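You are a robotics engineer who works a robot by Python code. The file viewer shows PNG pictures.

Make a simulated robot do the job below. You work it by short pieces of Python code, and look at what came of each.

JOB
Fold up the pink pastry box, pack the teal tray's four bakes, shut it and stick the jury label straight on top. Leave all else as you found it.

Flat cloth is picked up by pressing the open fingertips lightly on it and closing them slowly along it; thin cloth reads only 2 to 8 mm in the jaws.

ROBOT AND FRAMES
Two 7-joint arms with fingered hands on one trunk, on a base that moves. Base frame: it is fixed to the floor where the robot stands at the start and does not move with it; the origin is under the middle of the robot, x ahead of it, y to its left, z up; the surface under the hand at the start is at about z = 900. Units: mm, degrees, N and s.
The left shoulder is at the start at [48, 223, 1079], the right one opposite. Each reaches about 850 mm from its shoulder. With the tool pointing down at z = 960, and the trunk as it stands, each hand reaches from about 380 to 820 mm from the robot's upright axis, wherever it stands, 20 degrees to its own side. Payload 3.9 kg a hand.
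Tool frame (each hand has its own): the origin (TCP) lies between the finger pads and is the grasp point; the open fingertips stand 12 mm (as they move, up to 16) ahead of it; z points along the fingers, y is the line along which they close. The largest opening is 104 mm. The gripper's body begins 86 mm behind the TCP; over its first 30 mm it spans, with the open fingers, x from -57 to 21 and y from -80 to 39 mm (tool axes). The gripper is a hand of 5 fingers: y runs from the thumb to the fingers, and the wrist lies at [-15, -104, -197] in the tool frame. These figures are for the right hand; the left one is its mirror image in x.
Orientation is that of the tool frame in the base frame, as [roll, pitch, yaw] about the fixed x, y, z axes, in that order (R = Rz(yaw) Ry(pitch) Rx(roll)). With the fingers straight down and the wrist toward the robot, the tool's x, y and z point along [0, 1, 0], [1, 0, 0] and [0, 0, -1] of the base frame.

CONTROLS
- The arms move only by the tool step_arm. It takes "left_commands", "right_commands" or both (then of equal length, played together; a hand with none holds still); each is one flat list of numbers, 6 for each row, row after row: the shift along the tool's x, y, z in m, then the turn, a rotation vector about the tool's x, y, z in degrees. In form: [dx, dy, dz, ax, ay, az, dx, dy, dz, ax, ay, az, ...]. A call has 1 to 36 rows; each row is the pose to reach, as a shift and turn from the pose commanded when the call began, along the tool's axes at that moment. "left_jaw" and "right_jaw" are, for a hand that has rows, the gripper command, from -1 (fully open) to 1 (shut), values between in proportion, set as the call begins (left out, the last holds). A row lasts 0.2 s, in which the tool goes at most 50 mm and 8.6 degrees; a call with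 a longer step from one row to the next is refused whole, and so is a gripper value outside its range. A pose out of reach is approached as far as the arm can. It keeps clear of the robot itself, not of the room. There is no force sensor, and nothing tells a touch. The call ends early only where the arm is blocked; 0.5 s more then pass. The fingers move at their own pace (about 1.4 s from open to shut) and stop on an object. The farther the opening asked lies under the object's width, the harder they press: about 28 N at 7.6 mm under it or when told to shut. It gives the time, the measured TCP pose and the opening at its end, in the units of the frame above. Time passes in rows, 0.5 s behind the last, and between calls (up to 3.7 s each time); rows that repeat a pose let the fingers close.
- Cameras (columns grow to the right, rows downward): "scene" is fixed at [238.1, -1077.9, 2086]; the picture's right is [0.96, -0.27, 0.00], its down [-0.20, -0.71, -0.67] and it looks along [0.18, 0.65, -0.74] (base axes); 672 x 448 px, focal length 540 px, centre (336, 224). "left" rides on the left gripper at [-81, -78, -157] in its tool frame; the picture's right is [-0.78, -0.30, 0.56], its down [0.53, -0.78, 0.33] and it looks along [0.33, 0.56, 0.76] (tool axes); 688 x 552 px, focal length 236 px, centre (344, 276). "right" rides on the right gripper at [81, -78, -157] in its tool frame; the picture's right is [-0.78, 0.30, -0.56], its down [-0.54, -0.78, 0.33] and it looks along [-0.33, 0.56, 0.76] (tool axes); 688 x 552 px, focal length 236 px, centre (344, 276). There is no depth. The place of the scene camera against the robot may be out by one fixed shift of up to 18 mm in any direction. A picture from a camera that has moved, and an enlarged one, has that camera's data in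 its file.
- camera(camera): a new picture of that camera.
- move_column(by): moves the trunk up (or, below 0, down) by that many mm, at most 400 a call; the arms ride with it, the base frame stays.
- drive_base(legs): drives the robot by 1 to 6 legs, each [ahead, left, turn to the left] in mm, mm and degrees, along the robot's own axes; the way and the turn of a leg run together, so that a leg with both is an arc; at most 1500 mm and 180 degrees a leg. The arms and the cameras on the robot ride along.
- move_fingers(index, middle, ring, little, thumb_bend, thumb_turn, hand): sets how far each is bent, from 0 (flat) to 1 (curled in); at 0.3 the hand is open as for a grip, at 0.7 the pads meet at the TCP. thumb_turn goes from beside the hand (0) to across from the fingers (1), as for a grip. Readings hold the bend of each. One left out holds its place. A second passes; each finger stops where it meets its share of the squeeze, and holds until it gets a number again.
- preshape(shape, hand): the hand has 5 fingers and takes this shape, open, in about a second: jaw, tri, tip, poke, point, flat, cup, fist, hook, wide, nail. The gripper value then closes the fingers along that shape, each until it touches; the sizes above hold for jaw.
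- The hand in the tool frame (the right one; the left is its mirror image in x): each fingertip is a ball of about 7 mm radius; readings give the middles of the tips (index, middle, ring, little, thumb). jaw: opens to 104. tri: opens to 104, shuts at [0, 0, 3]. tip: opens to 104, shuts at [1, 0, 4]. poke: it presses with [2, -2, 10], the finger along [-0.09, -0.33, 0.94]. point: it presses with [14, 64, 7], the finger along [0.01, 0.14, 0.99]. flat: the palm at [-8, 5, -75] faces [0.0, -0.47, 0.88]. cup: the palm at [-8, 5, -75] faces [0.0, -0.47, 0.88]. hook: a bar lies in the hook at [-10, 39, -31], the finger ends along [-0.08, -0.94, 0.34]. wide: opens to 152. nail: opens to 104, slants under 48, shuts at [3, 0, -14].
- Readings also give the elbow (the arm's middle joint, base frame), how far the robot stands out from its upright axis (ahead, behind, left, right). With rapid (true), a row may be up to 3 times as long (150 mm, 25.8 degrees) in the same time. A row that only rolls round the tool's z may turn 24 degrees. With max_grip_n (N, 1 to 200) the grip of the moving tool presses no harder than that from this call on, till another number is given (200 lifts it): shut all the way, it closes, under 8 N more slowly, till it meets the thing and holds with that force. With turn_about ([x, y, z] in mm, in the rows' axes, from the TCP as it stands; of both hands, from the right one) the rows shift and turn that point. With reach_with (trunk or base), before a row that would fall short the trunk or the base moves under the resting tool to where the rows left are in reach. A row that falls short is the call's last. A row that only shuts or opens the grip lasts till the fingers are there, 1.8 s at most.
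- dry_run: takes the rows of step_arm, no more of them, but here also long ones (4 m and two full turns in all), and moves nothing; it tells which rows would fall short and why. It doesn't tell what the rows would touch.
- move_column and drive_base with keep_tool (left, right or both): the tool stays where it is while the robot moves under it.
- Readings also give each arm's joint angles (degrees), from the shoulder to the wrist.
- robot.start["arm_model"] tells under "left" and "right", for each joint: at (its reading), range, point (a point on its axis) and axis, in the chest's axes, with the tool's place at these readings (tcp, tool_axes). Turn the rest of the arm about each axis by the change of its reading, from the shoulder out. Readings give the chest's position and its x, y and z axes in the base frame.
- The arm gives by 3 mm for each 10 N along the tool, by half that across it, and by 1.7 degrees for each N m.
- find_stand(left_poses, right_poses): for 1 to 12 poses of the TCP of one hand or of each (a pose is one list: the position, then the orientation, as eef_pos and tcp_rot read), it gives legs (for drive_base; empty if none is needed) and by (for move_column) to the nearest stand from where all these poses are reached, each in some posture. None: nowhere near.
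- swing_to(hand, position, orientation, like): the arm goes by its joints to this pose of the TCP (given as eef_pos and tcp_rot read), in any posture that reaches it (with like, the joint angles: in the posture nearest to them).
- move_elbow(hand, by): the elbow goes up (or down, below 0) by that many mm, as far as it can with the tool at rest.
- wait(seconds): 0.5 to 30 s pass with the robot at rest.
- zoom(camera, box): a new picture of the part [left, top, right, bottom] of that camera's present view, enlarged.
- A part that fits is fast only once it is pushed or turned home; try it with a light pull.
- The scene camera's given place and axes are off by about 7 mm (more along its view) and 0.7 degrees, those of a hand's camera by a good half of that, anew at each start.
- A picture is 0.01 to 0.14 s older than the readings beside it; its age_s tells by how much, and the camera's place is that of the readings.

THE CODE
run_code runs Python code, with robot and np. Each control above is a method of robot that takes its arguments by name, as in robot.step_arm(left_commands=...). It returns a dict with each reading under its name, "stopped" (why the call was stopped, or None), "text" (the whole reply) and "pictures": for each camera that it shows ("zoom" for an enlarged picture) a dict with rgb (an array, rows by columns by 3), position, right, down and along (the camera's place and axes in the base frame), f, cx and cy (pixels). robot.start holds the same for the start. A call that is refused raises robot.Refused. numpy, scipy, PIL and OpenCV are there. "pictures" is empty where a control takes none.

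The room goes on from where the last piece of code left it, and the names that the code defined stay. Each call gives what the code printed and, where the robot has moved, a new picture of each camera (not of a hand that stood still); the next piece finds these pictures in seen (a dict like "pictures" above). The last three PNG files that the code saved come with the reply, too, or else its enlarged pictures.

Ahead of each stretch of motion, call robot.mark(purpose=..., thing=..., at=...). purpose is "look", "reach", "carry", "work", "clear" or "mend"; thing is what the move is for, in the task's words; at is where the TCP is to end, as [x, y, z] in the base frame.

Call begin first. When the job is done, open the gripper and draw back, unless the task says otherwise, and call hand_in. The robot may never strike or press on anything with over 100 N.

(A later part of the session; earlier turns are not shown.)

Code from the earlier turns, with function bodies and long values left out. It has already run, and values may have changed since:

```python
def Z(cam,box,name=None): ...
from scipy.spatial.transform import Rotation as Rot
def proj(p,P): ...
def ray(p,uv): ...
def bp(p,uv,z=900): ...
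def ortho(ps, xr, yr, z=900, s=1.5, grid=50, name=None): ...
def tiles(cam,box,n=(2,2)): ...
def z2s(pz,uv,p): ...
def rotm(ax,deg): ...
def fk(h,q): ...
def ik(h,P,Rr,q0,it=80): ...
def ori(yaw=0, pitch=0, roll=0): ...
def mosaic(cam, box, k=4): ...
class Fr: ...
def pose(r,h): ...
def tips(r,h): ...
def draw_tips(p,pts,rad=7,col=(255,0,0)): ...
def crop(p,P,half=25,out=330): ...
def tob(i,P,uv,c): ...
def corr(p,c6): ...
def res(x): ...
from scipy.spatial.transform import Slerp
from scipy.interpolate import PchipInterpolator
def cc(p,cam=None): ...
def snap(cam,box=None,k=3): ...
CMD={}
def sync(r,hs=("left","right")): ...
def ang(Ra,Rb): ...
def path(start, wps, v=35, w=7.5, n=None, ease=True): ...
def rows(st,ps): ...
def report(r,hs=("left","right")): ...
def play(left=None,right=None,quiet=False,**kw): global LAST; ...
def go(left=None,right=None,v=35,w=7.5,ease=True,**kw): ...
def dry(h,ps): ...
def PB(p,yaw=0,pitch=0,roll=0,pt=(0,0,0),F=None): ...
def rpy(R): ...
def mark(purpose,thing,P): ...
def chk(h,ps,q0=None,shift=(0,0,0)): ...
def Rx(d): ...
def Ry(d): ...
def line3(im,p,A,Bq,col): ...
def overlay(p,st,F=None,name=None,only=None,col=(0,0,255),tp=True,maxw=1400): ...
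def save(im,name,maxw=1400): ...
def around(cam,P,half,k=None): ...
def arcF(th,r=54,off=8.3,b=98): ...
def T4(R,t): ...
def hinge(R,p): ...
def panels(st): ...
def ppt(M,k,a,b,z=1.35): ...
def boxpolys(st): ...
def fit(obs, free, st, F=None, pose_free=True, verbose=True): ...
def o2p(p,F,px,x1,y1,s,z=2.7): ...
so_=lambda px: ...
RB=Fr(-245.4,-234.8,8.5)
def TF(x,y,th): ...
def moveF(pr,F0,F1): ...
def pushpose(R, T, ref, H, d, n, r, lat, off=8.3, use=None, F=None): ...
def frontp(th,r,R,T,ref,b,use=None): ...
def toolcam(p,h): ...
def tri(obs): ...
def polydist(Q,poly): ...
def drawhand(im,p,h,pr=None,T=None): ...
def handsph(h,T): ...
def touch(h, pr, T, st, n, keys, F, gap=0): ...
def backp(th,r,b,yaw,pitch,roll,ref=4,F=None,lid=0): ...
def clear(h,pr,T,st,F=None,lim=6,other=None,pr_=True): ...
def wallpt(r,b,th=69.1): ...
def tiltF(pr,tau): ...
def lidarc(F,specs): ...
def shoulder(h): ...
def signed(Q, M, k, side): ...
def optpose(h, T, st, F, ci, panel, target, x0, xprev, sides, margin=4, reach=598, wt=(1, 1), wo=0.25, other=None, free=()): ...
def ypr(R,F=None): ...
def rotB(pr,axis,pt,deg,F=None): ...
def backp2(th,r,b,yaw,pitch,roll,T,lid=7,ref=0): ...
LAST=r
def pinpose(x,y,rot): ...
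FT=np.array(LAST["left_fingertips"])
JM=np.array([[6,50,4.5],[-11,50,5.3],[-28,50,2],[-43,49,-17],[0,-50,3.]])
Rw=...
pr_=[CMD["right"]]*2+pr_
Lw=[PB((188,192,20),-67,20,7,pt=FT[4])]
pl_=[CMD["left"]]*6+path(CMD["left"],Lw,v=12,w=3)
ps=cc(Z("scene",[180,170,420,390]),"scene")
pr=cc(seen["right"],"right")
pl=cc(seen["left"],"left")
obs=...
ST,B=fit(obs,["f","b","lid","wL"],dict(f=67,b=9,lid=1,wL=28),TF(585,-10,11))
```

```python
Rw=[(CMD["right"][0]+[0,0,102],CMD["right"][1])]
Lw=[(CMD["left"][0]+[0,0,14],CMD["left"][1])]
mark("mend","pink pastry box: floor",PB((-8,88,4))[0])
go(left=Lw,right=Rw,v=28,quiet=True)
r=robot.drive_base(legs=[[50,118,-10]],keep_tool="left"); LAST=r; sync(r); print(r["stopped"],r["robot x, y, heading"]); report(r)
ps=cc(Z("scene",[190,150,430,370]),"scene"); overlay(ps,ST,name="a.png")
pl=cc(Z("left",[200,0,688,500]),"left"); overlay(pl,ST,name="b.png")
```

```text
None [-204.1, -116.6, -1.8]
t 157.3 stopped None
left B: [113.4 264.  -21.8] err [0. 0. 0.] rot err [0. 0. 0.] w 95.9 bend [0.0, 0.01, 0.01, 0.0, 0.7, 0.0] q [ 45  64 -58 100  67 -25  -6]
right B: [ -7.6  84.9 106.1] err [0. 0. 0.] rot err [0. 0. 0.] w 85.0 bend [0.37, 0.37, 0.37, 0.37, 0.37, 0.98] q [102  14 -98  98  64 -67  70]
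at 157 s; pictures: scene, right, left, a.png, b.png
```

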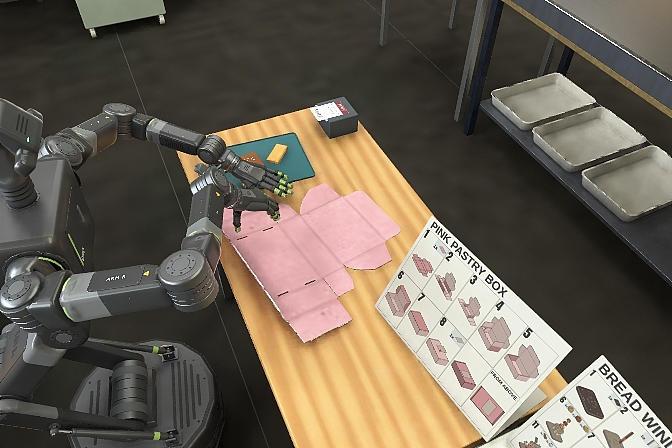

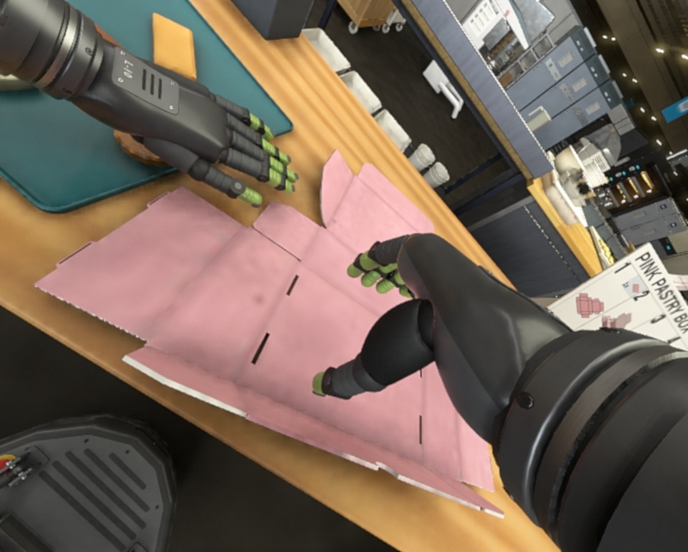

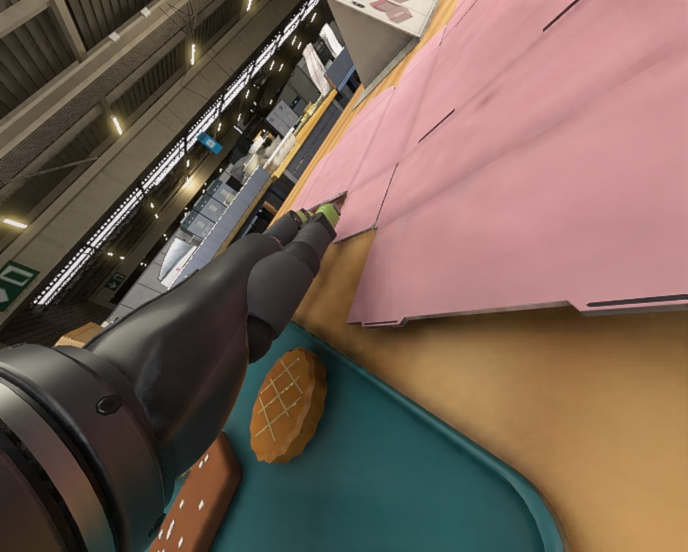

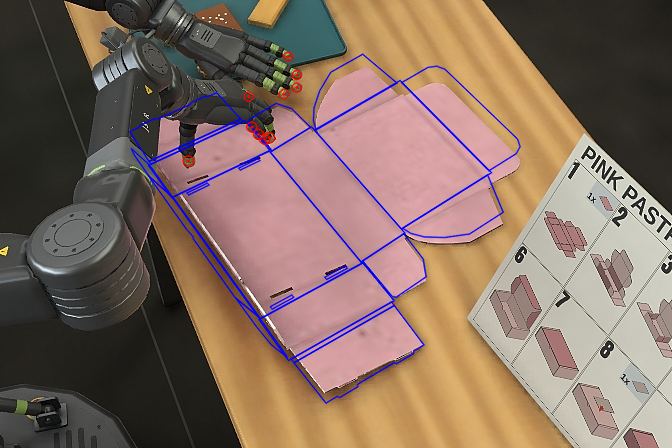

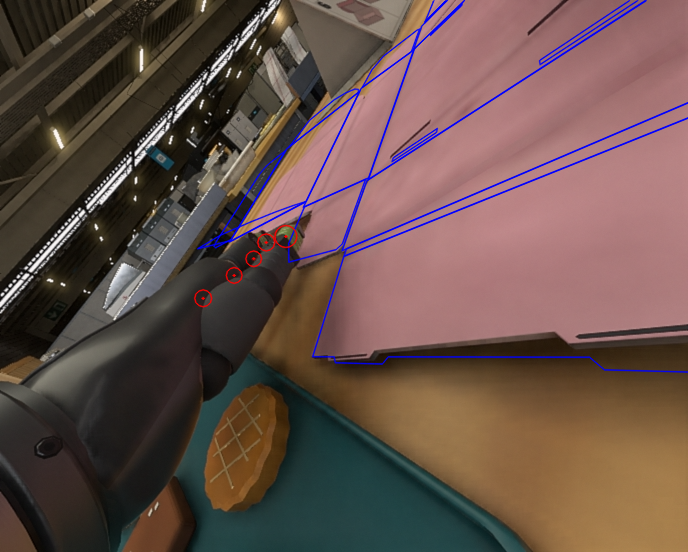

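```python
Rw=[PB((-6,88,45),0,0),PB((-6,88,20),0,0)+(12,),PB((-6,88,4),0,0)+(5,)]
mark("reach","pink pastry box: floor",Rw[-1][0])
go(right=Rw,v=25)
print(B.l(tips(LAST,"right")))
ps=cc(Z("scene",[190,150,430,370]),"scene"); overlay(ps,ST,name="a.png")
pr=cc(Z("right",[100,60,540,400]),"right"); overlay(pr,ST,name="b.png")
```

```text
t 159.2 stopped None
left B: [112.8 264.1 -21.6] err [-0.6  0.1  0.2] rot err [0. 0. 0.] w 95.9 bend [0.0, 0.01, 0.01, 0.0, 0.7, 0.0] q [ 45  64 -58 100  67 -25  -6]
right B: [-6.6 88.8 13.5] err [-0.6  0.8  9.5] rot err [ 0.3 -0.7 -0.1] w 84.1 bend [0.37, 0.38, 0.37, 0.37, 0.37, 0.98] q [  92   12 -104   95   51  -63   76]
[[ 43.   95.1  10.2]
 [ 42.6  76.6  11.1]
 [ 43.8  62.   14.3]
 [ 43.4  46.5  30.6]
 [-58.   89.2   9.8]]
at 159 s; pictures: scene, right, a.png, b.png
```

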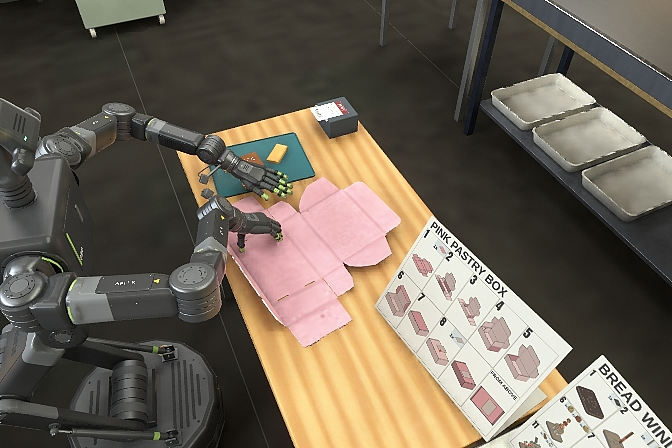

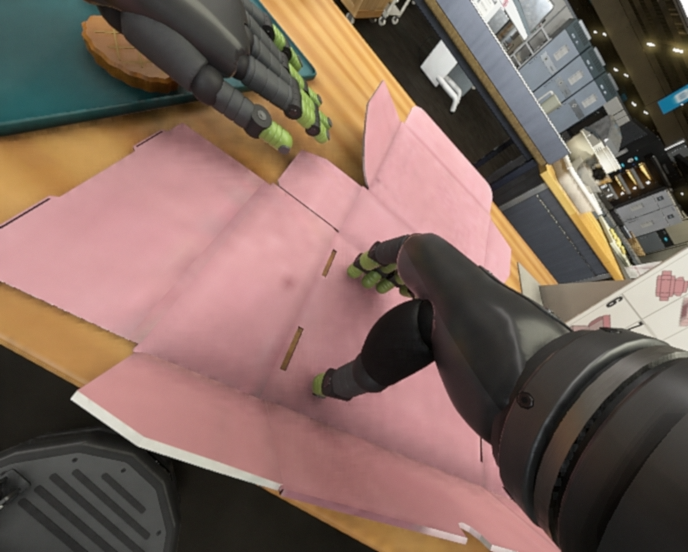

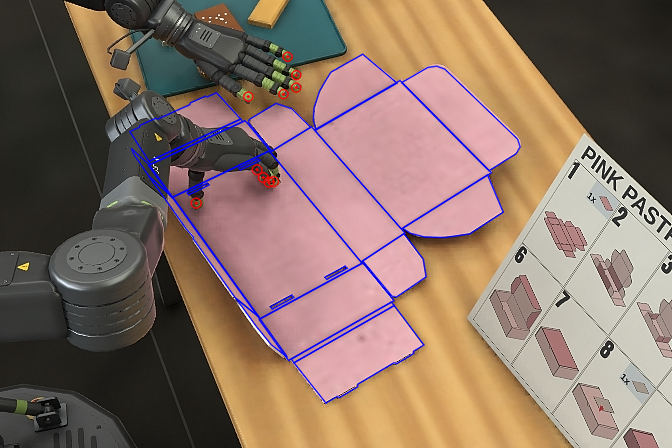

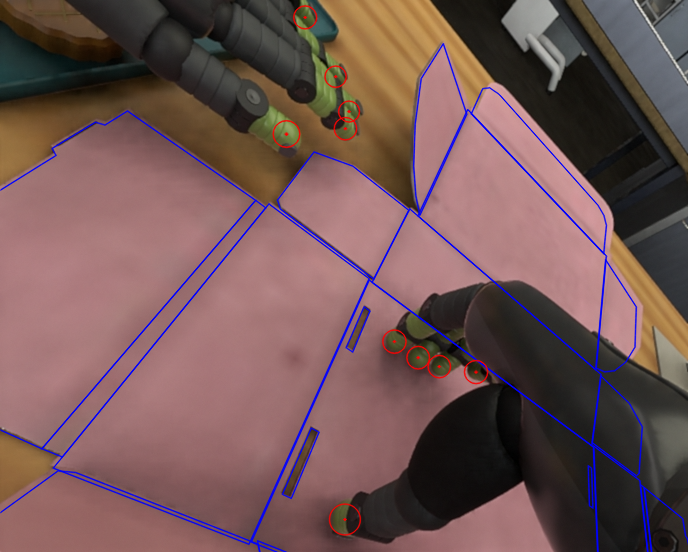

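```python
TRAYB=[(RB.w([615,340,0]),30),(RB.w([651,432,0]),50)]
def backp3(th,r,b,yaw,pitch,roll,lid=5,T=None,ref=4):
    T=FT if T is None else T
    t=np.radians(th); n=np.array([np.sin(t),0,-np.cos(t)])
    st={"f":67,"b":th,"lid":lid,"wL":33}; pr=PB(ppt(panels(st),"lid" if r>73 else "b",79+r,b,0),yaw,pitch,roll,pt=T[ref])
    return touch("left",pr,T,st,n,["b","lid"],B),st
INS=[PB((178,186,27),-62,18,9,pt=FT[4])+(20,),PB((204,160,14.5),-66,18,11,pt=FT[4])+(18,),PB((213,130,12),-68,20,14,pt=FT[4])+(14,),PB((212,99,11.5),-69,21,20,pt=FT[4])+(12,)]
for q in path(CMD["left"],INS): print(B.l(FT@q[1].T+q[0])[[4,0,1]].round().ravel(),np.linalg.norm(q[0]+q[1]@[15,-104,-197]-shoulder("left")).round(),end=""); clear("left",q,FT,ST,lim=4)
LA=[]
for a in [(20,126,96,-70,24,20,5),(30,114,96,-74,27,20,7),(44,102,96,-79,29,18,7),(58,94,96,-84,28,16,7),(73,89,96,-88,25,14,6),(88,86,96,-91,22,12,5),(102,85,96,-93,20,12,5)]:
    q,st=backp3(*a); LA.append(q+(16,)); print(a[0],B.l(FT@q[1].T+q[0])[[4,0]].round().ravel(),np.linalg.norm(q[0]+q[1]@[15,-104,-197]-shoulder("left")).round(),end=""); clear("left",q,FT,st,lim=7,other=(pose(LAST,"right"),JM))
print(dry("left",path(CMD["left"],INS+LA)))
```

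```text
[105. 206.  37. 153. 186.  30. 178. 189.  30.] 452.0   
[124. 203.  35. 172. 182.  29. 197. 185.  29.] 473.0   
[141. 199.  33. 188. 177.  27. 213. 179.  27.] 493.0   
[157. 194.  31. 204. 171.  24. 229. 172.  25.] 512.0   thumb1/tray 11
[172. 188.  28. 219. 164.  21. 244. 166.  22.] 530.0   thumb1/tray 10
[185. 182.  24. 231. 157.  18. 257. 158.  19.] 547.0   thumb1/tray 7
[196. 171.  18. 242. 145.  12. 267. 145.  13.] 564.0   thumb1/tray 2
[204. 160.  14. 249. 132.   9. 274. 132.  10.] 577.0   thumb1/tray -0; index3/table 2
[209. 149.  13. 253. 121.   9. 278. 120.  11.] 584.0   thumb1/tray 1; index3/table 2
[212. 137.  12. 256. 109.   9. 281. 107.  11.] 589.0   index3/table 2; middle2/lid- 4; thumb1/tray 7
[213. 126.  12. 257.  97.   9. 282.  95.  12.] 592.0   middle2/lid- -2; middle2/wL- -2; index3/table 2
[214. 115.  11. 257.  86.  10. 282.  83.  14.] 593.0   middle1/wL- -7; middle2/lid- -7; thumb3/table 2; ring3/tuck- 4
[213. 104.  11. 256.  74.  11. 281.  72.  17.] 592.0   middle1/wL+ -11; index1/lid- -10; ring3/tuck- 2; thumb3/table 3
[212.  99.  12. 255.  69.  12. 280.  66.  18.] 591.0   palm/wL- -12; index1/lid- -11; ring3/tuck- 2; thumb3/table 3
20 [201.  96.  34. 243.  64.  38.] 581.0   index1/lid- 0; index1/wL- 0
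30 [181.  96.  52. 220.  61.  57.] 576.0   thumb2/lid- 0; thumb2/wL- 0
44 [157.  96.  67. 192.  58.  73.] 572.0   thumb3/lid- 0; thumb3/wL- 0
58 [135.  96.  77. 167.  55.  81.] 567.0   thumb3/lid- 0; thumb3/wL- 2
73 [113.  96.  84. 143.  53.  85.] 557.0   thumb3/lid- 0; thumb3/wL- 3
88 [ 91.  96.  87. 119.  52.  84.] 546.0   thumb3/lid- 0; thumb3/wL- 4; thumb3/b- 6
102 [70. 96. 86. 97. 51. 82.] 530.0   thumb3/lid- 0; thumb3/wL- 4; thumb3/b- 5; thumb3/other middle1 26
every row is in reach
left fingertips at the last pose, as now bent (base frame): [[400.0, -64.0, 983.0], [426.0, -67.0, 981.0], [443.0, -53.0, 987.0], [455.0, -25.0, 1001.0], [360.0, -30.0, 984.0]]
at 159 s; pictures: scene
```

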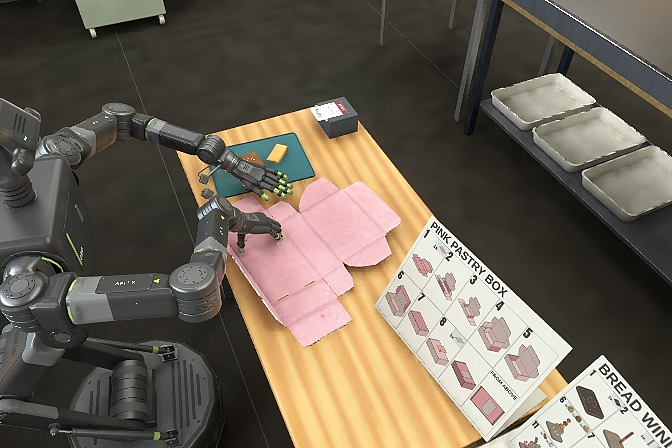

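```python
mark("work","pink pastry box: back wall",LA[-1][0])
go(left=INS+LA,w=6)
print(B.l(tips(LAST,"left")),B.l(tips(LAST,"right")))
```

```text
t 164.5 stopped None
left B: [122.1 130.2  32.2] err [-1.7 -0.5  0.3] rot err [-0.1  0.2  0.6] w 0.0 bend [0.0, 0.01, 0.01, 0.0, 0.33, 0.0] q [ 60  40 -54  75 104 -53 -64]
right B: [-6.4 88.  13.8] err [-0.4 -0.   9.8] rot err [ 0.2 -1.   0. ] w 87.1 bend [0.37, 0.36, 0.37, 0.37, 0.37, 0.98] q [  92   12 -103   96   51  -63   77]
[[ 96.1  48.8  86. ]
 [119.   39.1  82.4]
 [140.5  47.4  88.5]
 [159.8  70.  102.7]
 [ 66.9  94.8  86.1]] [[ 43.3  94.4  10.8]
 [ 44.5  77.1  10.2]
 [ 44.1  61.3  14.9]
 [ 43.6  45.8  31.2]
 [-57.1  88.4   9.7]]
at 165 s; pictures: scene, left
```

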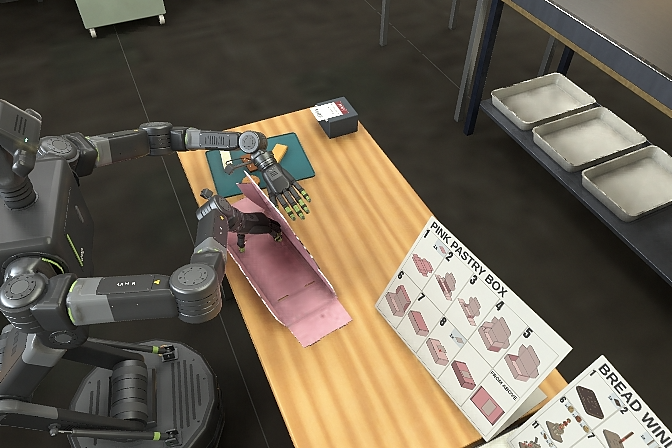

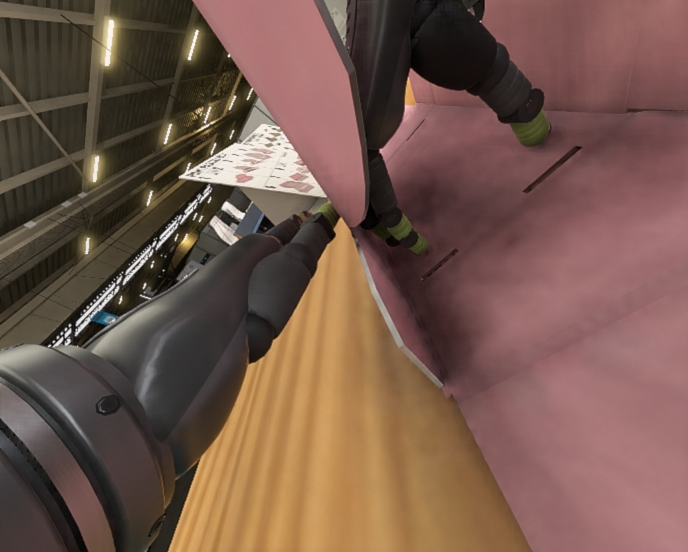

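```python
Lw=[backp3(*a)[0] for a in [(84,80,94,-90,22,12,0),(66,72,92,-86,25,14,0),(50,66,92,-82,26,16,0)]]
for q,th in zip(Lw,(84,66,50)): clear("left",q,FT,{"f":67,"b":th,"wL":33},lim=6)
FTR=FT*[-1,1,1]
Rw=[PB((-10,88,40),0,0)+(18,),PB((-25,86,105),4,3),PB((-118,80,112),22,12,pt=FTR[1])]
pl_=path(CMD["left"],Lw,v=20); pr_=[CMD["right"]]*4+path(CMD["right"],Rw,v=30)
for q in pr_[5:]: clear("right",q,JM,{"f":67,"b":60,"wL":33},lim=12)
clear("right",Rw[-1],FTR,{"f":67,"b":60,"wL":33},lim=20)
print(dry("right",pr_))
```

```text
thumb3/lid- -0; thumb3/b- 2; thumb3/wL- 4
   thumb3/b- -0; thumb3/lid- 0; thumb2/wL- 1; thumb2/ebL- 4
   thumb2/b- -0; thumb2/lid- 0; thumb2/ebL- 1; thumb2/wL- 1
   
   
   
   
   
   
   
   
   
   
   
   
right hand would fall short: row 15, 16 (row 15: joint 4 at its end (1 is at the shoulder); short by 3.0 mm and 0.0 degrees; no clear posture reaches the last pose from here; it does with the base -71.0 mm ahead and 71.0 to the left; it does with the tool turned by [-10.0, 11.0, 0.0] degrees about the base axes; with reach_with the robot looks for a place from which the rows are in reach)
right fingertips at the last pose, as now bent (base frame): [[139.0, -126.0, 980.0], [151.0, -138.0, 980.0], [161.0, -151.0, 984.0], [168.0, -164.0, 1000.0], [69.0, -195.0, 960.0]]
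at 165 s; pictures: scene
```

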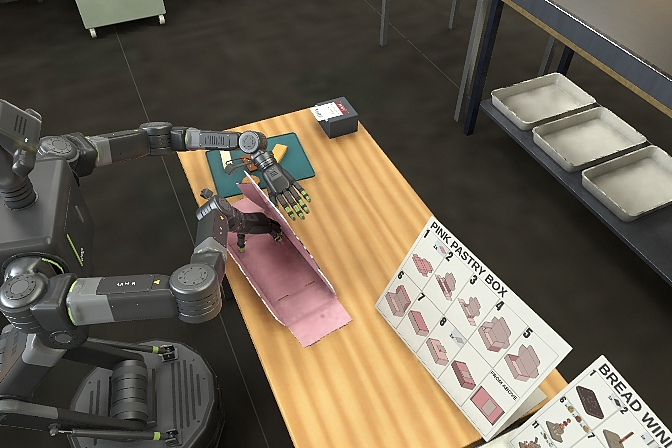

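```python
Rw=[PB((-10,88,42),0,0)+(18,),PB((-28,84,106),8,0),PB((-112,76,122),34,0,pt=FTR[1])]
pr_=[CMD["right"]]*4+path(CMD["right"],Rw,v=30)
for q in pr_[5:]: clear("right",q,JM,{"f":67,"b":60,"wL":33},lim=12)
t=dry("right",pr_); print(t)
if "fall short" not in t:
    mark("reach","pink pastry box: front wall",Rw[-1][0])
    play(left=pl_,right=pr_,quiet=True)
    r=robot.preshape(shape="flat",hand="right"); LAST=r; report(r); print(r["right_fingertips"])
    ps=cc(Z("scene",[190,150,430,370]),"scene"); overlay(ps,{"f":67,"b":58,"wL":33},name="a.png")
    pr=cc(Z("right",[100,0,640,450]),"right"); overlay(pr,{"f":67,"b":58,"wL":33},name="b.png")
```

```text
every row is in reach
right fingertips at the last pose, as now bent (base frame): [[148.0, -141.0, 1001.0], [162.0, -151.0, 1001.0], [175.0, -161.0, 1005.0], [187.0, -170.0, 1021.0], [92.0, -226.0, 1001.0]]
t 169.7 stopped None
left B: [182.5 130.1  -9.9] err [ 1.2 -0.  -1. ] rot err [ 0.3 -0.1 -0.2] w 0.0 bend [0.0, 0.01, 0.01, 0.0, 0.32, 0.0] q [ 55  35 -49  63 106 -44 -76]
right B: [-206.4   28.7  104.2] err [-2.1  1.8 -0.8] rot err [ 0.2  0.1 -0.2] w 95.9 bend [0.03, 0.02, 0.06, 0.05, 0.33, 0.14] q [104  48 -99 138  71 -55  43]
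[[10.4, 93.2, -21.3], [-11.6, 103.7, -17.6], [-31.9, 92.2, -17.8], [-54.2, 71.8, -32.0], [46.6, 52.0, -44.8]]
at 170 s; pictures: scene, right, left, a.png, b.png
```

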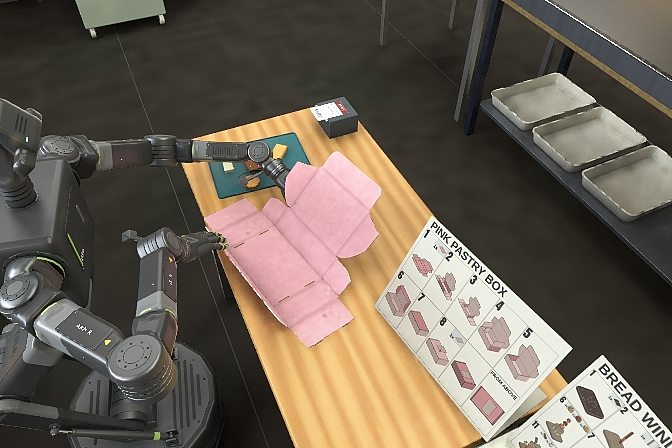

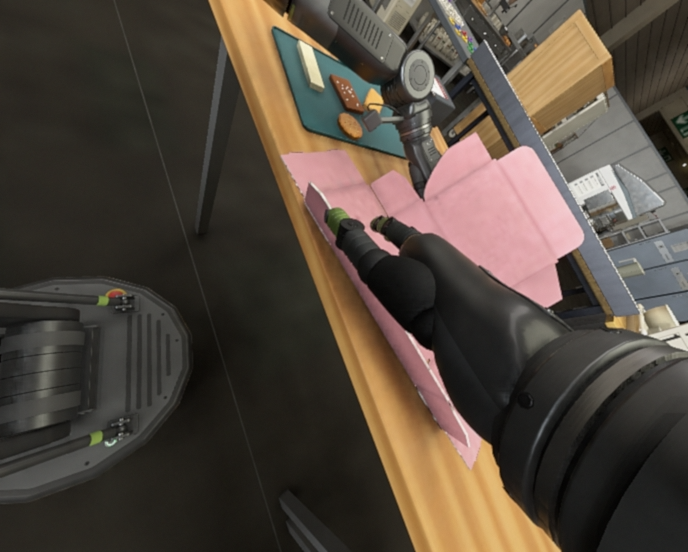

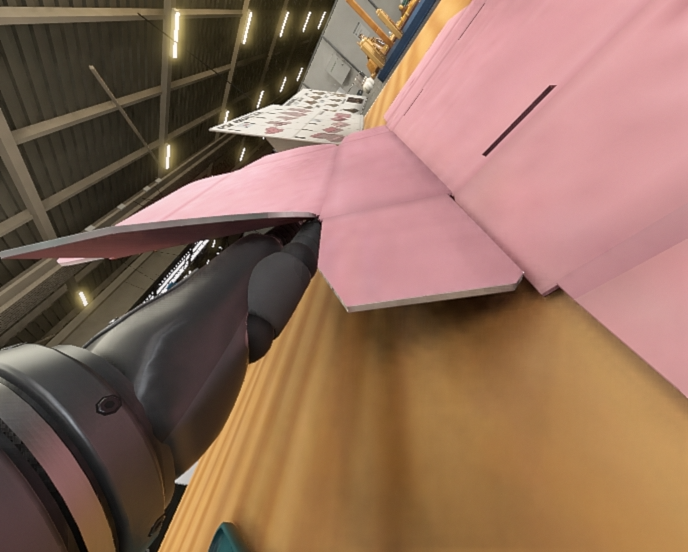

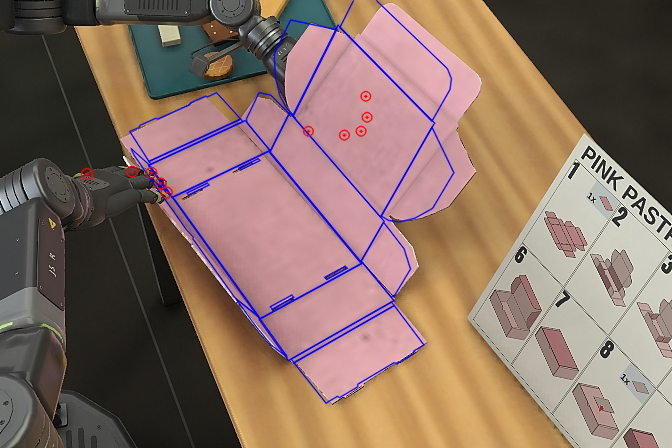

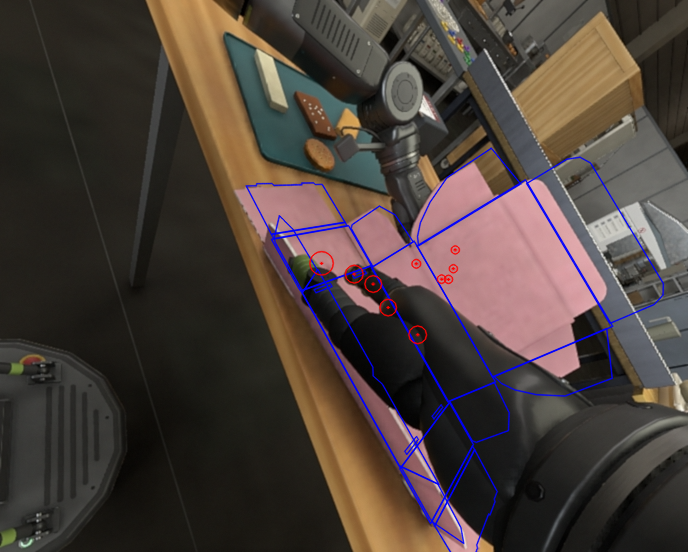

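```python
pl=cc(seen["left"],"left"); pr0=cc(seen["right"],"right")
obs=[(ps,(245,165),"base",41.7,116.7),(ps,(336,271),"base",41.7,-116.7),(ps,(283,302),"base",-41.7,-116.7),(ps,(121,137),"iL",-73,273.7),(ps,(426,343),"iR",73,-273.7),(ps,(330,404),"iR",-73,-273.7),(ps,(309,25),"wL",277.4,176),(ps,(358,40),"lid",306.7,112.5),(ps,(459,131),"lid",306.7,-112.5),(ps,(476,168),"wR",277.4,-176),(ps,(419,264),"ebR",134,-194.6),
(pr0,(281,155),"iL",-73,273.7),(pr0,(477,134),"wL",277.4,176),(pr0,(423,199),"lid",152.5,112.5),(pr0,(311,182),"f",-134,194.6),(pl,(520,120),"base",41.7,116.7),(pl,(349,307),"ebL",134,194.6),(pl,(320,217),"lid",152.5,112.5),(pl,(2,253),"wL",277.4,176)]
ST,B=fit(obs,["f","b","lid","wL","ebL"],dict(f=67,b=50,lid=1,wL=30)); print(RB.l(B.o),B.th-8.5,B.l(tips(LAST,"left")),LAST["left_fingertips"])
clear("left",pose(LAST,"left"),FT,ST,lim=8)
FTR=FT*[-1,1,1]
def frontR(th,r,b,yaw,pitch,roll=0):
    t=np.radians(th); st={"f":th}; n=np.array([-np.sin(t),0,-np.cos(t)])
    return touch("right",PB(ppt(panels(st),"f",-79-r,b,0),yaw,pitch,roll,pt=FTR[1]),FTR,st,n,["f","efL"],B)
SQ=[(62,52,35,0,(66,88,-82,26,16)),(76,70,33,2,(64,88,-86,25,14)),(92,90,28,6,(62,88,-90,22,12)),(110,110,22,10,(61,88,-92,20,11)),(126,126,17,14,(60,88,-92,18,10)),(141,141,14,17,(60,88,-92,16,9)),(156,156,12,19,(60,88,-92,14,8))]
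SL=[];SR=[]
for tf,tb,yw,pit,(r_,b_,ly,lp,lr) in SQ:
    qr=frontR(tf,57,84,yw,pit); ql,_=backp3(tb,r_,b_,ly,lp,lr,0); SL.append(ql); SR.append(qr); st={"f":tf,"b":tb,"lid":2,"wL":30}
    print(tf,tb,B.l(FTR@qr[1].T+qr[0])[[1,2]].round().ravel(),B.l(FT@ql[1].T+ql[0])[[4,0]].round().ravel(),np.linalg.norm(qr[0]+qr[1]@[-15,-104,-197]-shoulder("right")).round())
    clear("right",qr,FTR,st,lim=10,other=(ql,FT)); clear("left",ql,FT,st,lim=6)
print(dry("right",path(CMD["right"],SR))); print(dry("left",path(CMD["left"],SL)))
```

```text
pose [ 319.5 -146. ] 21.56 {'f': 67.0, 'b': 40.6, 'lid': -0.0, 'wL': 35.5, 'ebL': 2.4} res [-4.6  3.4 -1.8  2.1 -1.1  2.3 -2.3  2.1  0.2 -2.2  2.  -1.3  3.9 -2.3  1.6 -8.2  1.1 -6.5  1.4  5.7 -1.9  2.8  0.5 -1.2  0.  -1.9  1.1  5.1 -0.8 -2.  -0.5  1.  -0.9
  0.3  0.4  0.   0.1 -0.7]
[571.8   4.4   0. ] 13.063817331510933 [[173.1  43.4  49.6]
 [197.1  36.1  48.5]
 [216.   47.   56.6]
 [232.7  72.9  68.6]
 [139.4  85.7  43.1]] [[-11.1, 97.1, -25.5], [11.0, 102.4, -14.7], [32.2, 95.1, -20.7], [53.8, 75.9, -36.9], [-41.5, 57.3, -46.9]]
   thumb2/lid- -2; thumb2/wL- -2; thumb3/b- -1; thumb2/ebL- 3
62 52 [-123.   84.   43. -117.   62.   47.] [128.  88.  47. 162.  48.  49.] 266.0
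   little3/f- 0
   thumb2/b- 0; thumb2/lid- 0; thumb2/ebL- 1; thumb2/wL- 1
76 70 [-106.   84.   53. -102.   62.   57.] [110.  88.  58. 142.  46.  59.] 272.0
   ring3/f- -0
   thumb3/b- 0; thumb2/lid- 3; thumb2/ebL- 4; thumb2/wL- 4
92 90 [-87.  84.  59. -85.  61.  62.] [ 89.  88.  63. 118.  44.  61.] 272.0
   ring3/f- -0
   thumb3/b- 0; thumb3/lid- 5
110 110 [-67.  84.  58. -68.  61.  60.] [67. 88. 62. 95. 44. 58.] 275.0
   middle3/f- -0
   thumb3/b- -0; thumb3/lid- 5
126 126 [-52.  84.  52. -55.  61.  54.] [52. 88. 56. 80. 44. 49.] 281.0
   middle3/f- -0
   thumb3/b- 0
141 141 [-40.  84.  44. -44.  61.  45.] [39. 88. 47. 67. 44. 38.] 293.0
   middle3/f- -0
   thumb3/b- -0
156 156 [-30.  84.  32. -35.  62.  33.] [28. 88. 35. 56. 45. 24.] 307.0
   middle3/f- -0; palm/tuck+ 4; palm/lid+ 5; thumb3/wL+ 8
   thumb3/b- 0
every row is in reach
right fingertips at the last pose, as now bent (base frame): [[238.0, -68.0, 932.0], [260.0, -80.0, 932.0], [261.0, -104.0, 929.0], [254.0, -135.0, 936.0], [180.0, -63.0, 942.0]]
every row is in reach
left fingertips at the last pose, as now bent (base frame): [[355.0, -86.0, 925.0], [381.0, -85.0, 920.0], [397.0, -70.0, 926.0], [408.0, -42.0, 941.0], [312.0, -54.0, 933.0]]
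at 170 s; pictures: scene
```

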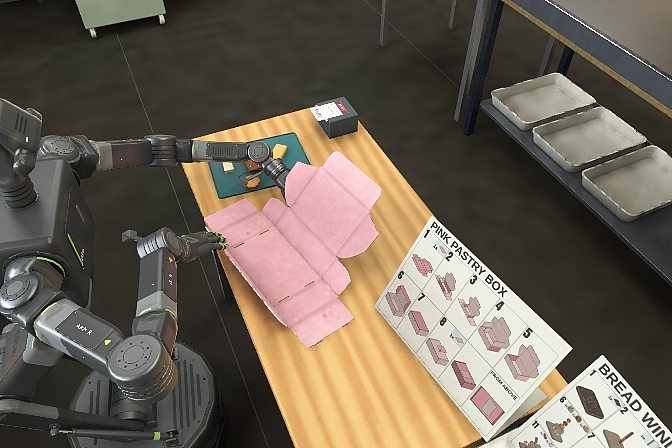

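```python
ST2,B2=fit(obs,["f","b","lid","wL","ebL","tilt","roll","dz"],dict(f=67,b=45,lid=1,wL=30)); print(RB.l(B2.o),B2.th-8.5,B2.l(tips(LAST,"left")))
M=panels(ST2); print([ppt(M,"base",a,b,-1.35) for a,b in [(79,123),(79,-123),(-79,123),(-79,-123)]])
clear("left",pose(LAST,"left"),FT,ST2,B2,lim=8)
pz=cc(Z("scene",[200,145,400,355]),"scene"); overlay(pz,ST2,B2,name="a.png",tp=False)
overlay(pl,ST2,B2,name="b.png")
```

```text
pose [ 320.  -145.3] 21.54 {'f': 66.0, 'b': 44.0, 'lid': -3.6, 'wL': 37.1, 'ebL': 3.1, 'tilt': -0.8, 'roll': -0.2, 'dz': -0.9} res [-4.   4.1 -1.4  2.1 -0.7  1.6 -1.6  2.1  0.4 -2.4  2.3 -2.5  3.8 -1.9  1.5 -7.3  0.7 -6.3  0.8  5.6 -3.   2.6  0.7 -1.  -0.3 -1.5  0.3  4.8 -1.  -2.2 -0.   3.1  0.3
 -0.1  1.  -0.8  0.6 -0.9]
[572.5   4.9   0. ] 13.035236533485822 [[172.3  43.1  49.6]
 [196.4  35.8  48.5]
 [215.2  46.7  56.6]
 [231.9  72.6  68.6]
 [138.6  85.4  43.1]]
[array([ 79. , 123. ,  -2.4]), array([  79. , -123. ,   -1.5]), array([-79. , 123. ,  -0.2]), array([ -79. , -123. ,    0.7])]
   thumb2/lid- -2; thumb2/wL- -1; thumb3/b- -0; thumb2/ebL- 5
at 170 s; pictures: a.png, b.png
```

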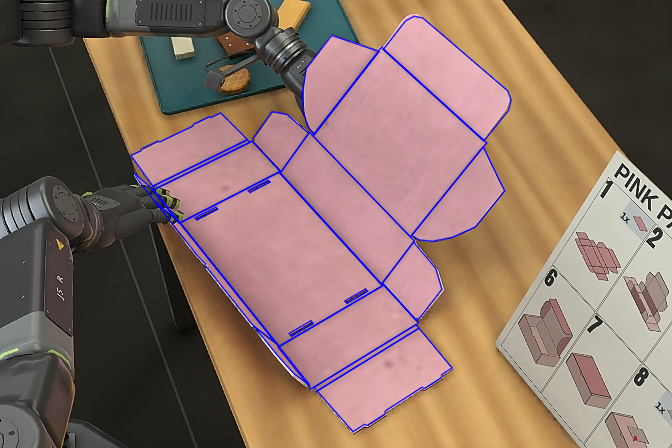

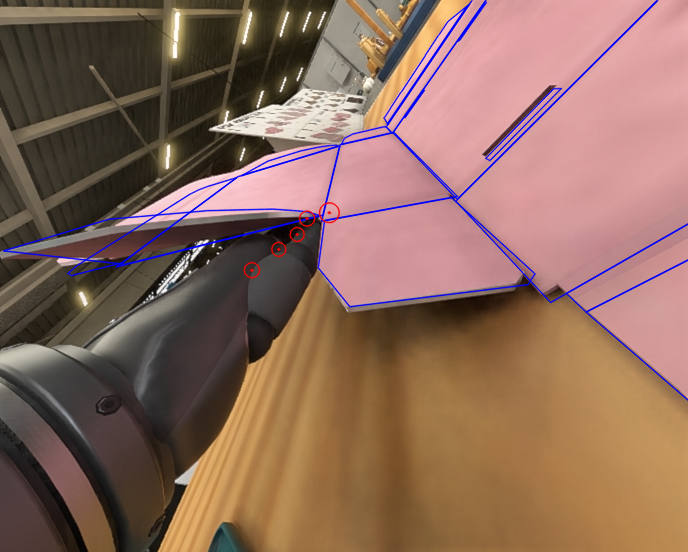

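```python
ST,B=dict(f=66,b=44,lid=-3,wL=36),B2
SQ=[(60,46,35,0,(68,86,-83,26,16)),(70,52,33,1,(67,87,-84,26,15)),(82,70,30,3,(64,88,-87,25,14)),(95,90,26,7,(62,88,-90,22,12)),(110,110,22,10,(61,88,-92,20,11)),(126,126,18,14,(60,88,-92,18,10)),(141,141,15,17,(60,88,-92,16,9)),(156,156,13,19,(60,88,-92,14,8))]
SL=[];SR=[]
for i,(tf,tb,yw,pit,(r_,b_,ly,lp,lr)) in enumerate(SQ):
    SR.append(frontR(tf,[60,60,59,58,57,57,57,57][i],90,yw,pit)); SL.append(backp3(tb,r_,b_,ly,lp,lr,0)[0])
pre=path(CMD["right"],[PB((-136,88,90),36,0,pt=FTR[1]),SR[0]],v=22)
for q in pre: clear("right",q,FTR,ST,lim=6)
def keyed(start,wps,ns):
    # rows through the waypoints, ns[i] rows for each leg
    Ps=np.array([start[0]]+[w[0] for w in wps]); s=np.r_[0,np.cumsum(ns)]; f=PchipInterpolator(s,Ps); g=Slerp(s,Rot.from_matrix(np.array([start[1]]+[w[1] for w in wps])))
    return [(f(k),g(k).as_matrix()) for k in range(1,int(s[-1])+1)]
ns=[2]*7
pr_=pre+keyed(SR[0],SR[1:],ns); pl_=[CMD["left"]]*len(pre)+keyed(CMD["left"],SL[1:],ns)
t=dry("right",pr_); print(t)
if "fall short" not in t:
    mark("work","pink pastry box: front and back walls",SR[-1][0])
    play(left=pl_,right=pr_)
    print(B.l(tips(LAST,"left")),B.l(tips(LAST,"right")))
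    ps=cc(Z("scene",[190,170,400,370]),"scene"); overlay(ps,{"f":156,"b":156,"wL":33},name="a.png")
    pl=cc(seen["left"],"left") if False else snap("left"); overlay(pl,{"f":156,"b":156,"wL":33},name="b.png")
```

```text
every row is in reach
right fingertips at the last pose, as now bent (base frame): [[236.0, -62.0, 932.0], [258.0, -73.0, 932.0], [260.0, -97.0, 929.0], [253.0, -129.0, 936.0], [178.0, -58.0, 942.0]]
t 174.3 stopped None
left B: [ 78.4 131.4 -11.1] err [1.3 1.1 7.8] rot err [-1.2  0.9  0.9] w 0.0 bend [0.0, 0.01, 0.01, 0.0, 0.73, 0.0] q [ 57  45 -61  88  94 -46 -46]
right B: [-127.2   82.3  -12.3] err [-4.   2.4  5.5] rot err [ 0.3 -2.5  0.3] w 95.9 bend [0.0, 0.0, 0.0, 0.02, 0.7, 0.0] q [ 67  36 -99 131   3 -63  78]
[[ 59.8  44.7  37.2]
 [ 82.5  36.6  32.3]
 [103.4  44.7  37.4]
 [123.9  67.1  50.6]
 [ 39.7  87.2  47.3]] [[ -52.9  112.7   45.7]
 [ -33.1   93.3   50.2]
 [ -39.5   69.5   46. ]
 [ -59.4   43.5   46.6]
 [-102.3  129.8   51.1]]
at 175 s; pictures: scene, right, left, a.png, b.png
```

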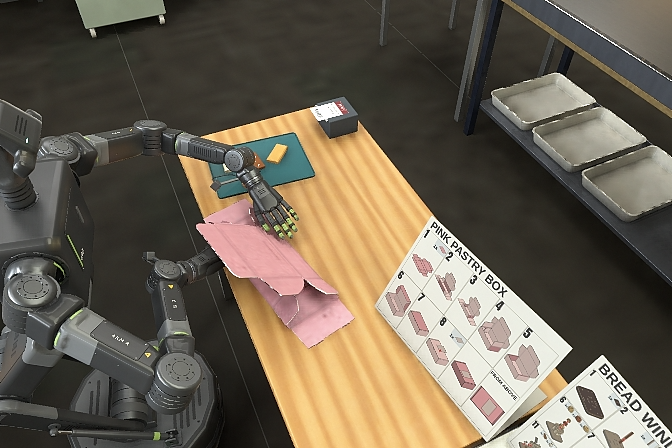

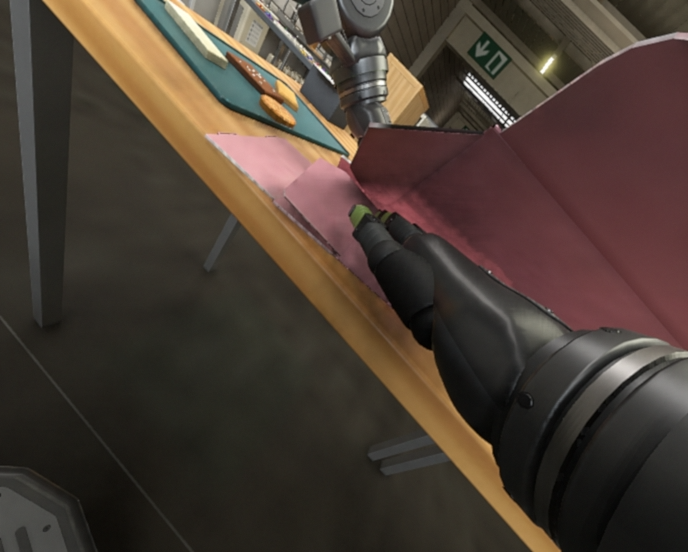

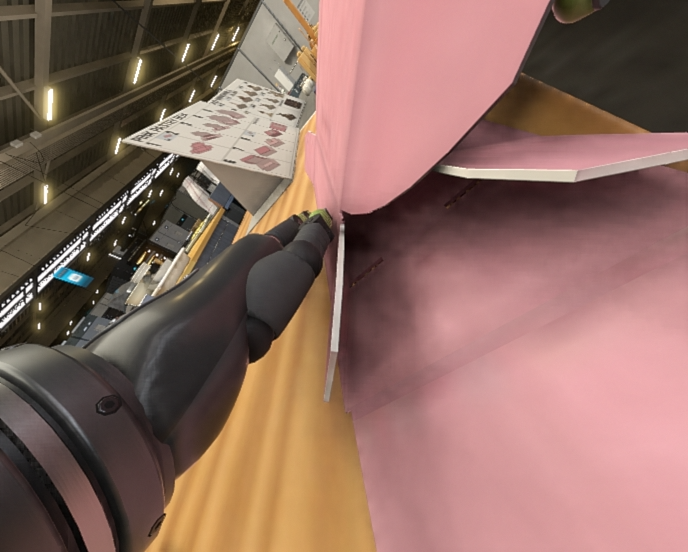

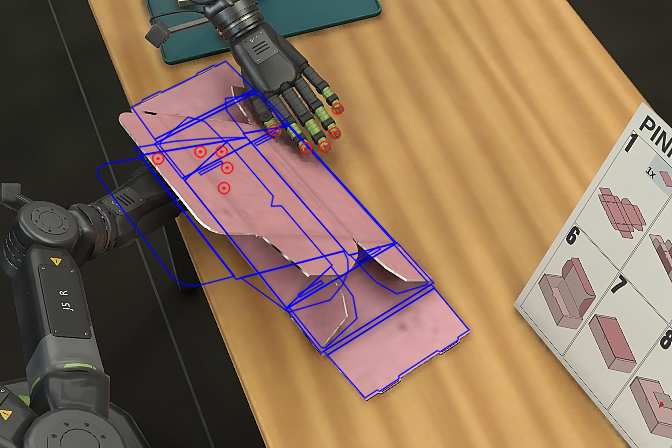

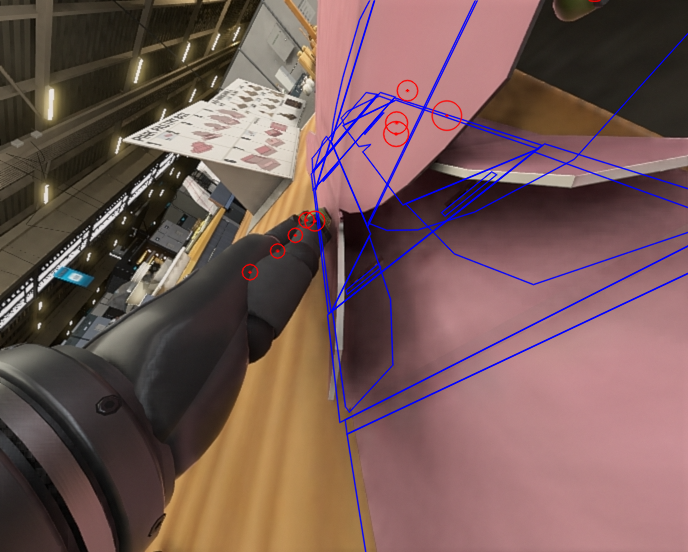

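```python
def shf(p,da): return (p[0]+B.R@[da,0,0],p[1])
q1r=frontR(100,57,90,30,3); q1l=backp3(100,62,88,-90,22,12,0)[0]
q2r=frontR(93,58,90,36,-2); q2l=backp3(93,62,88,-89,23,13,0)[0]
q3r=frontR(68,62,90,42,-6); q3l=backp3(64,64,92,-86,25,14,0)[0]
Rw=[SR[5],shf(q1r,-6),shf(q2r,-36),shf(q3r,-36)]; Lw=[SL[5],shf(q1l,-6),shf(q2l,-36),shf(q3l,-36)]
ns=[3,3,4,3]; pr_=keyed(CMD["right"],Rw,ns); pl_=keyed(CMD["left"],Lw,ns)
t=dry("right",pr_); print(t)
if "fall short" not in t:
    mark("work","pink pastry box",Rw[-1][0])
    play(left=pl_,right=pr_)
    o=B.w([-35,0,0]); G=Fr(o[0],o[1],B.th)
    ps=cc(Z("scene",[180,140,400,370]),"scene"); overlay(ps,{"f":78,"b":74,"wL":33},G,name="a.png")
    pl=snap("left"); overlay(pl,{"f":78,"b":74,"wL":33},G,name="b.png")
```

```text
every row is in reach
right fingertips at the last pose, as now bent (base frame): [[115.0, -117.0, 959.0], [139.0, -119.0, 953.0], [156.0, -134.0, 959.0], [164.0, -166.0, 969.0], [73.0, -138.0, 985.0]]
t 179.8 stopped None
left B: [133.  127.8  -0.9] err [ 0.9  0.3 -0. ] rot err [ 0.1  0.1 -0.1] w 0.0 bend [0.0, 0.01, 0.01, 0.0, 0.32, 0.0] q [ 53  43 -54  81 102 -39 -62]
right B: [-244.9   27.2   43.2] err [-0.6 -0.5 -1.3] rot err [-0.  -0.1 -0.1] w 95.9 bend [0.0, 0.01, 0.0, 0.03, 0.7, 0.0] q [  99   51 -106  140   69  -52   31]
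at 180 s; pictures: scene, right, left, a.png, b.png
```

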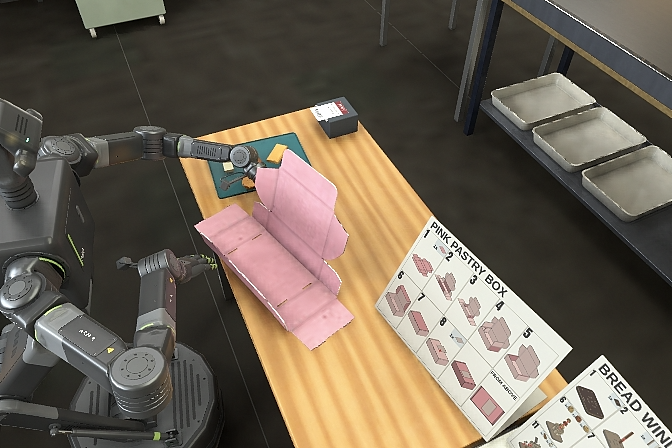

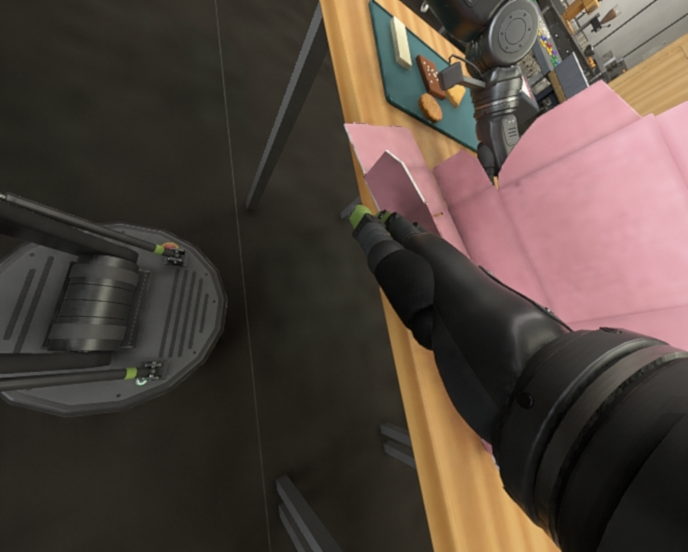

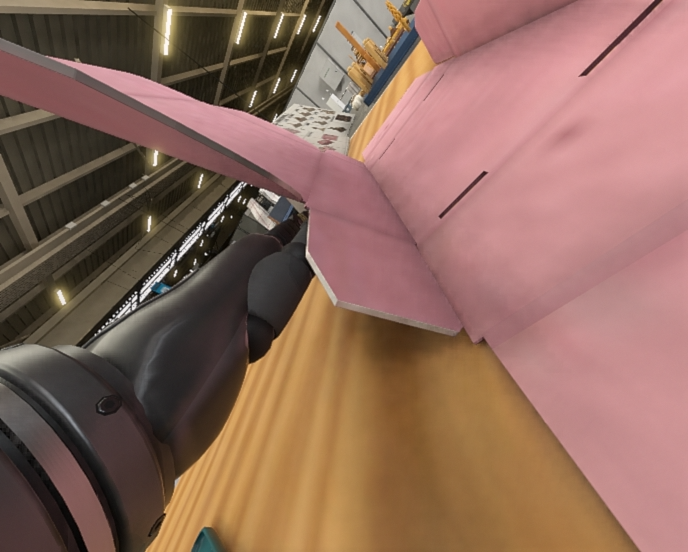

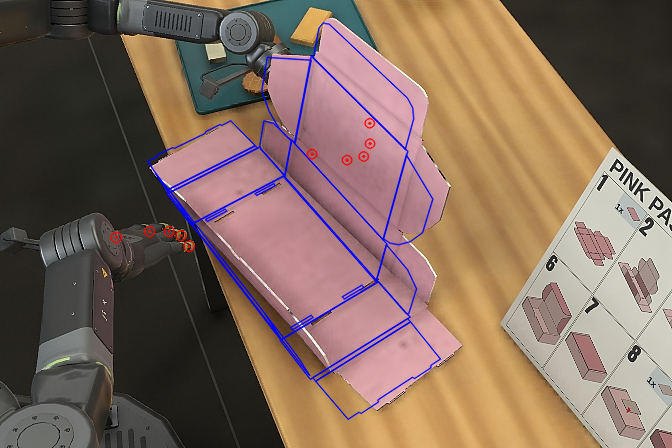

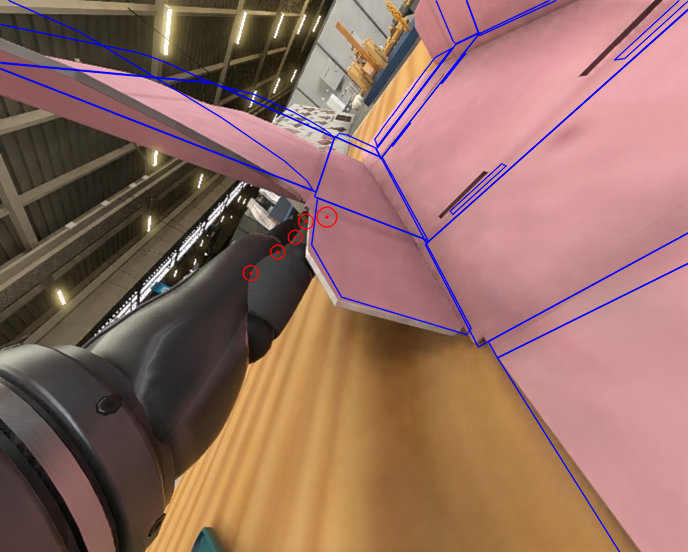

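```python
ps=snap("scene",[180,140,400,370]); pl=snap("left"); pr=snap("right")
save(ps["rgb"],"a.png"); save(pl["rgb"],"b.png"); save(pr["rgb"],"c.png")
print(ps["rgb"].shape, st)
```

```text
(690, 660, 3) {'f': 156, 'b': 156, 'lid': 2, 'wL': 30}
at 180 s; pictures: a.png, b.png, c.png
```

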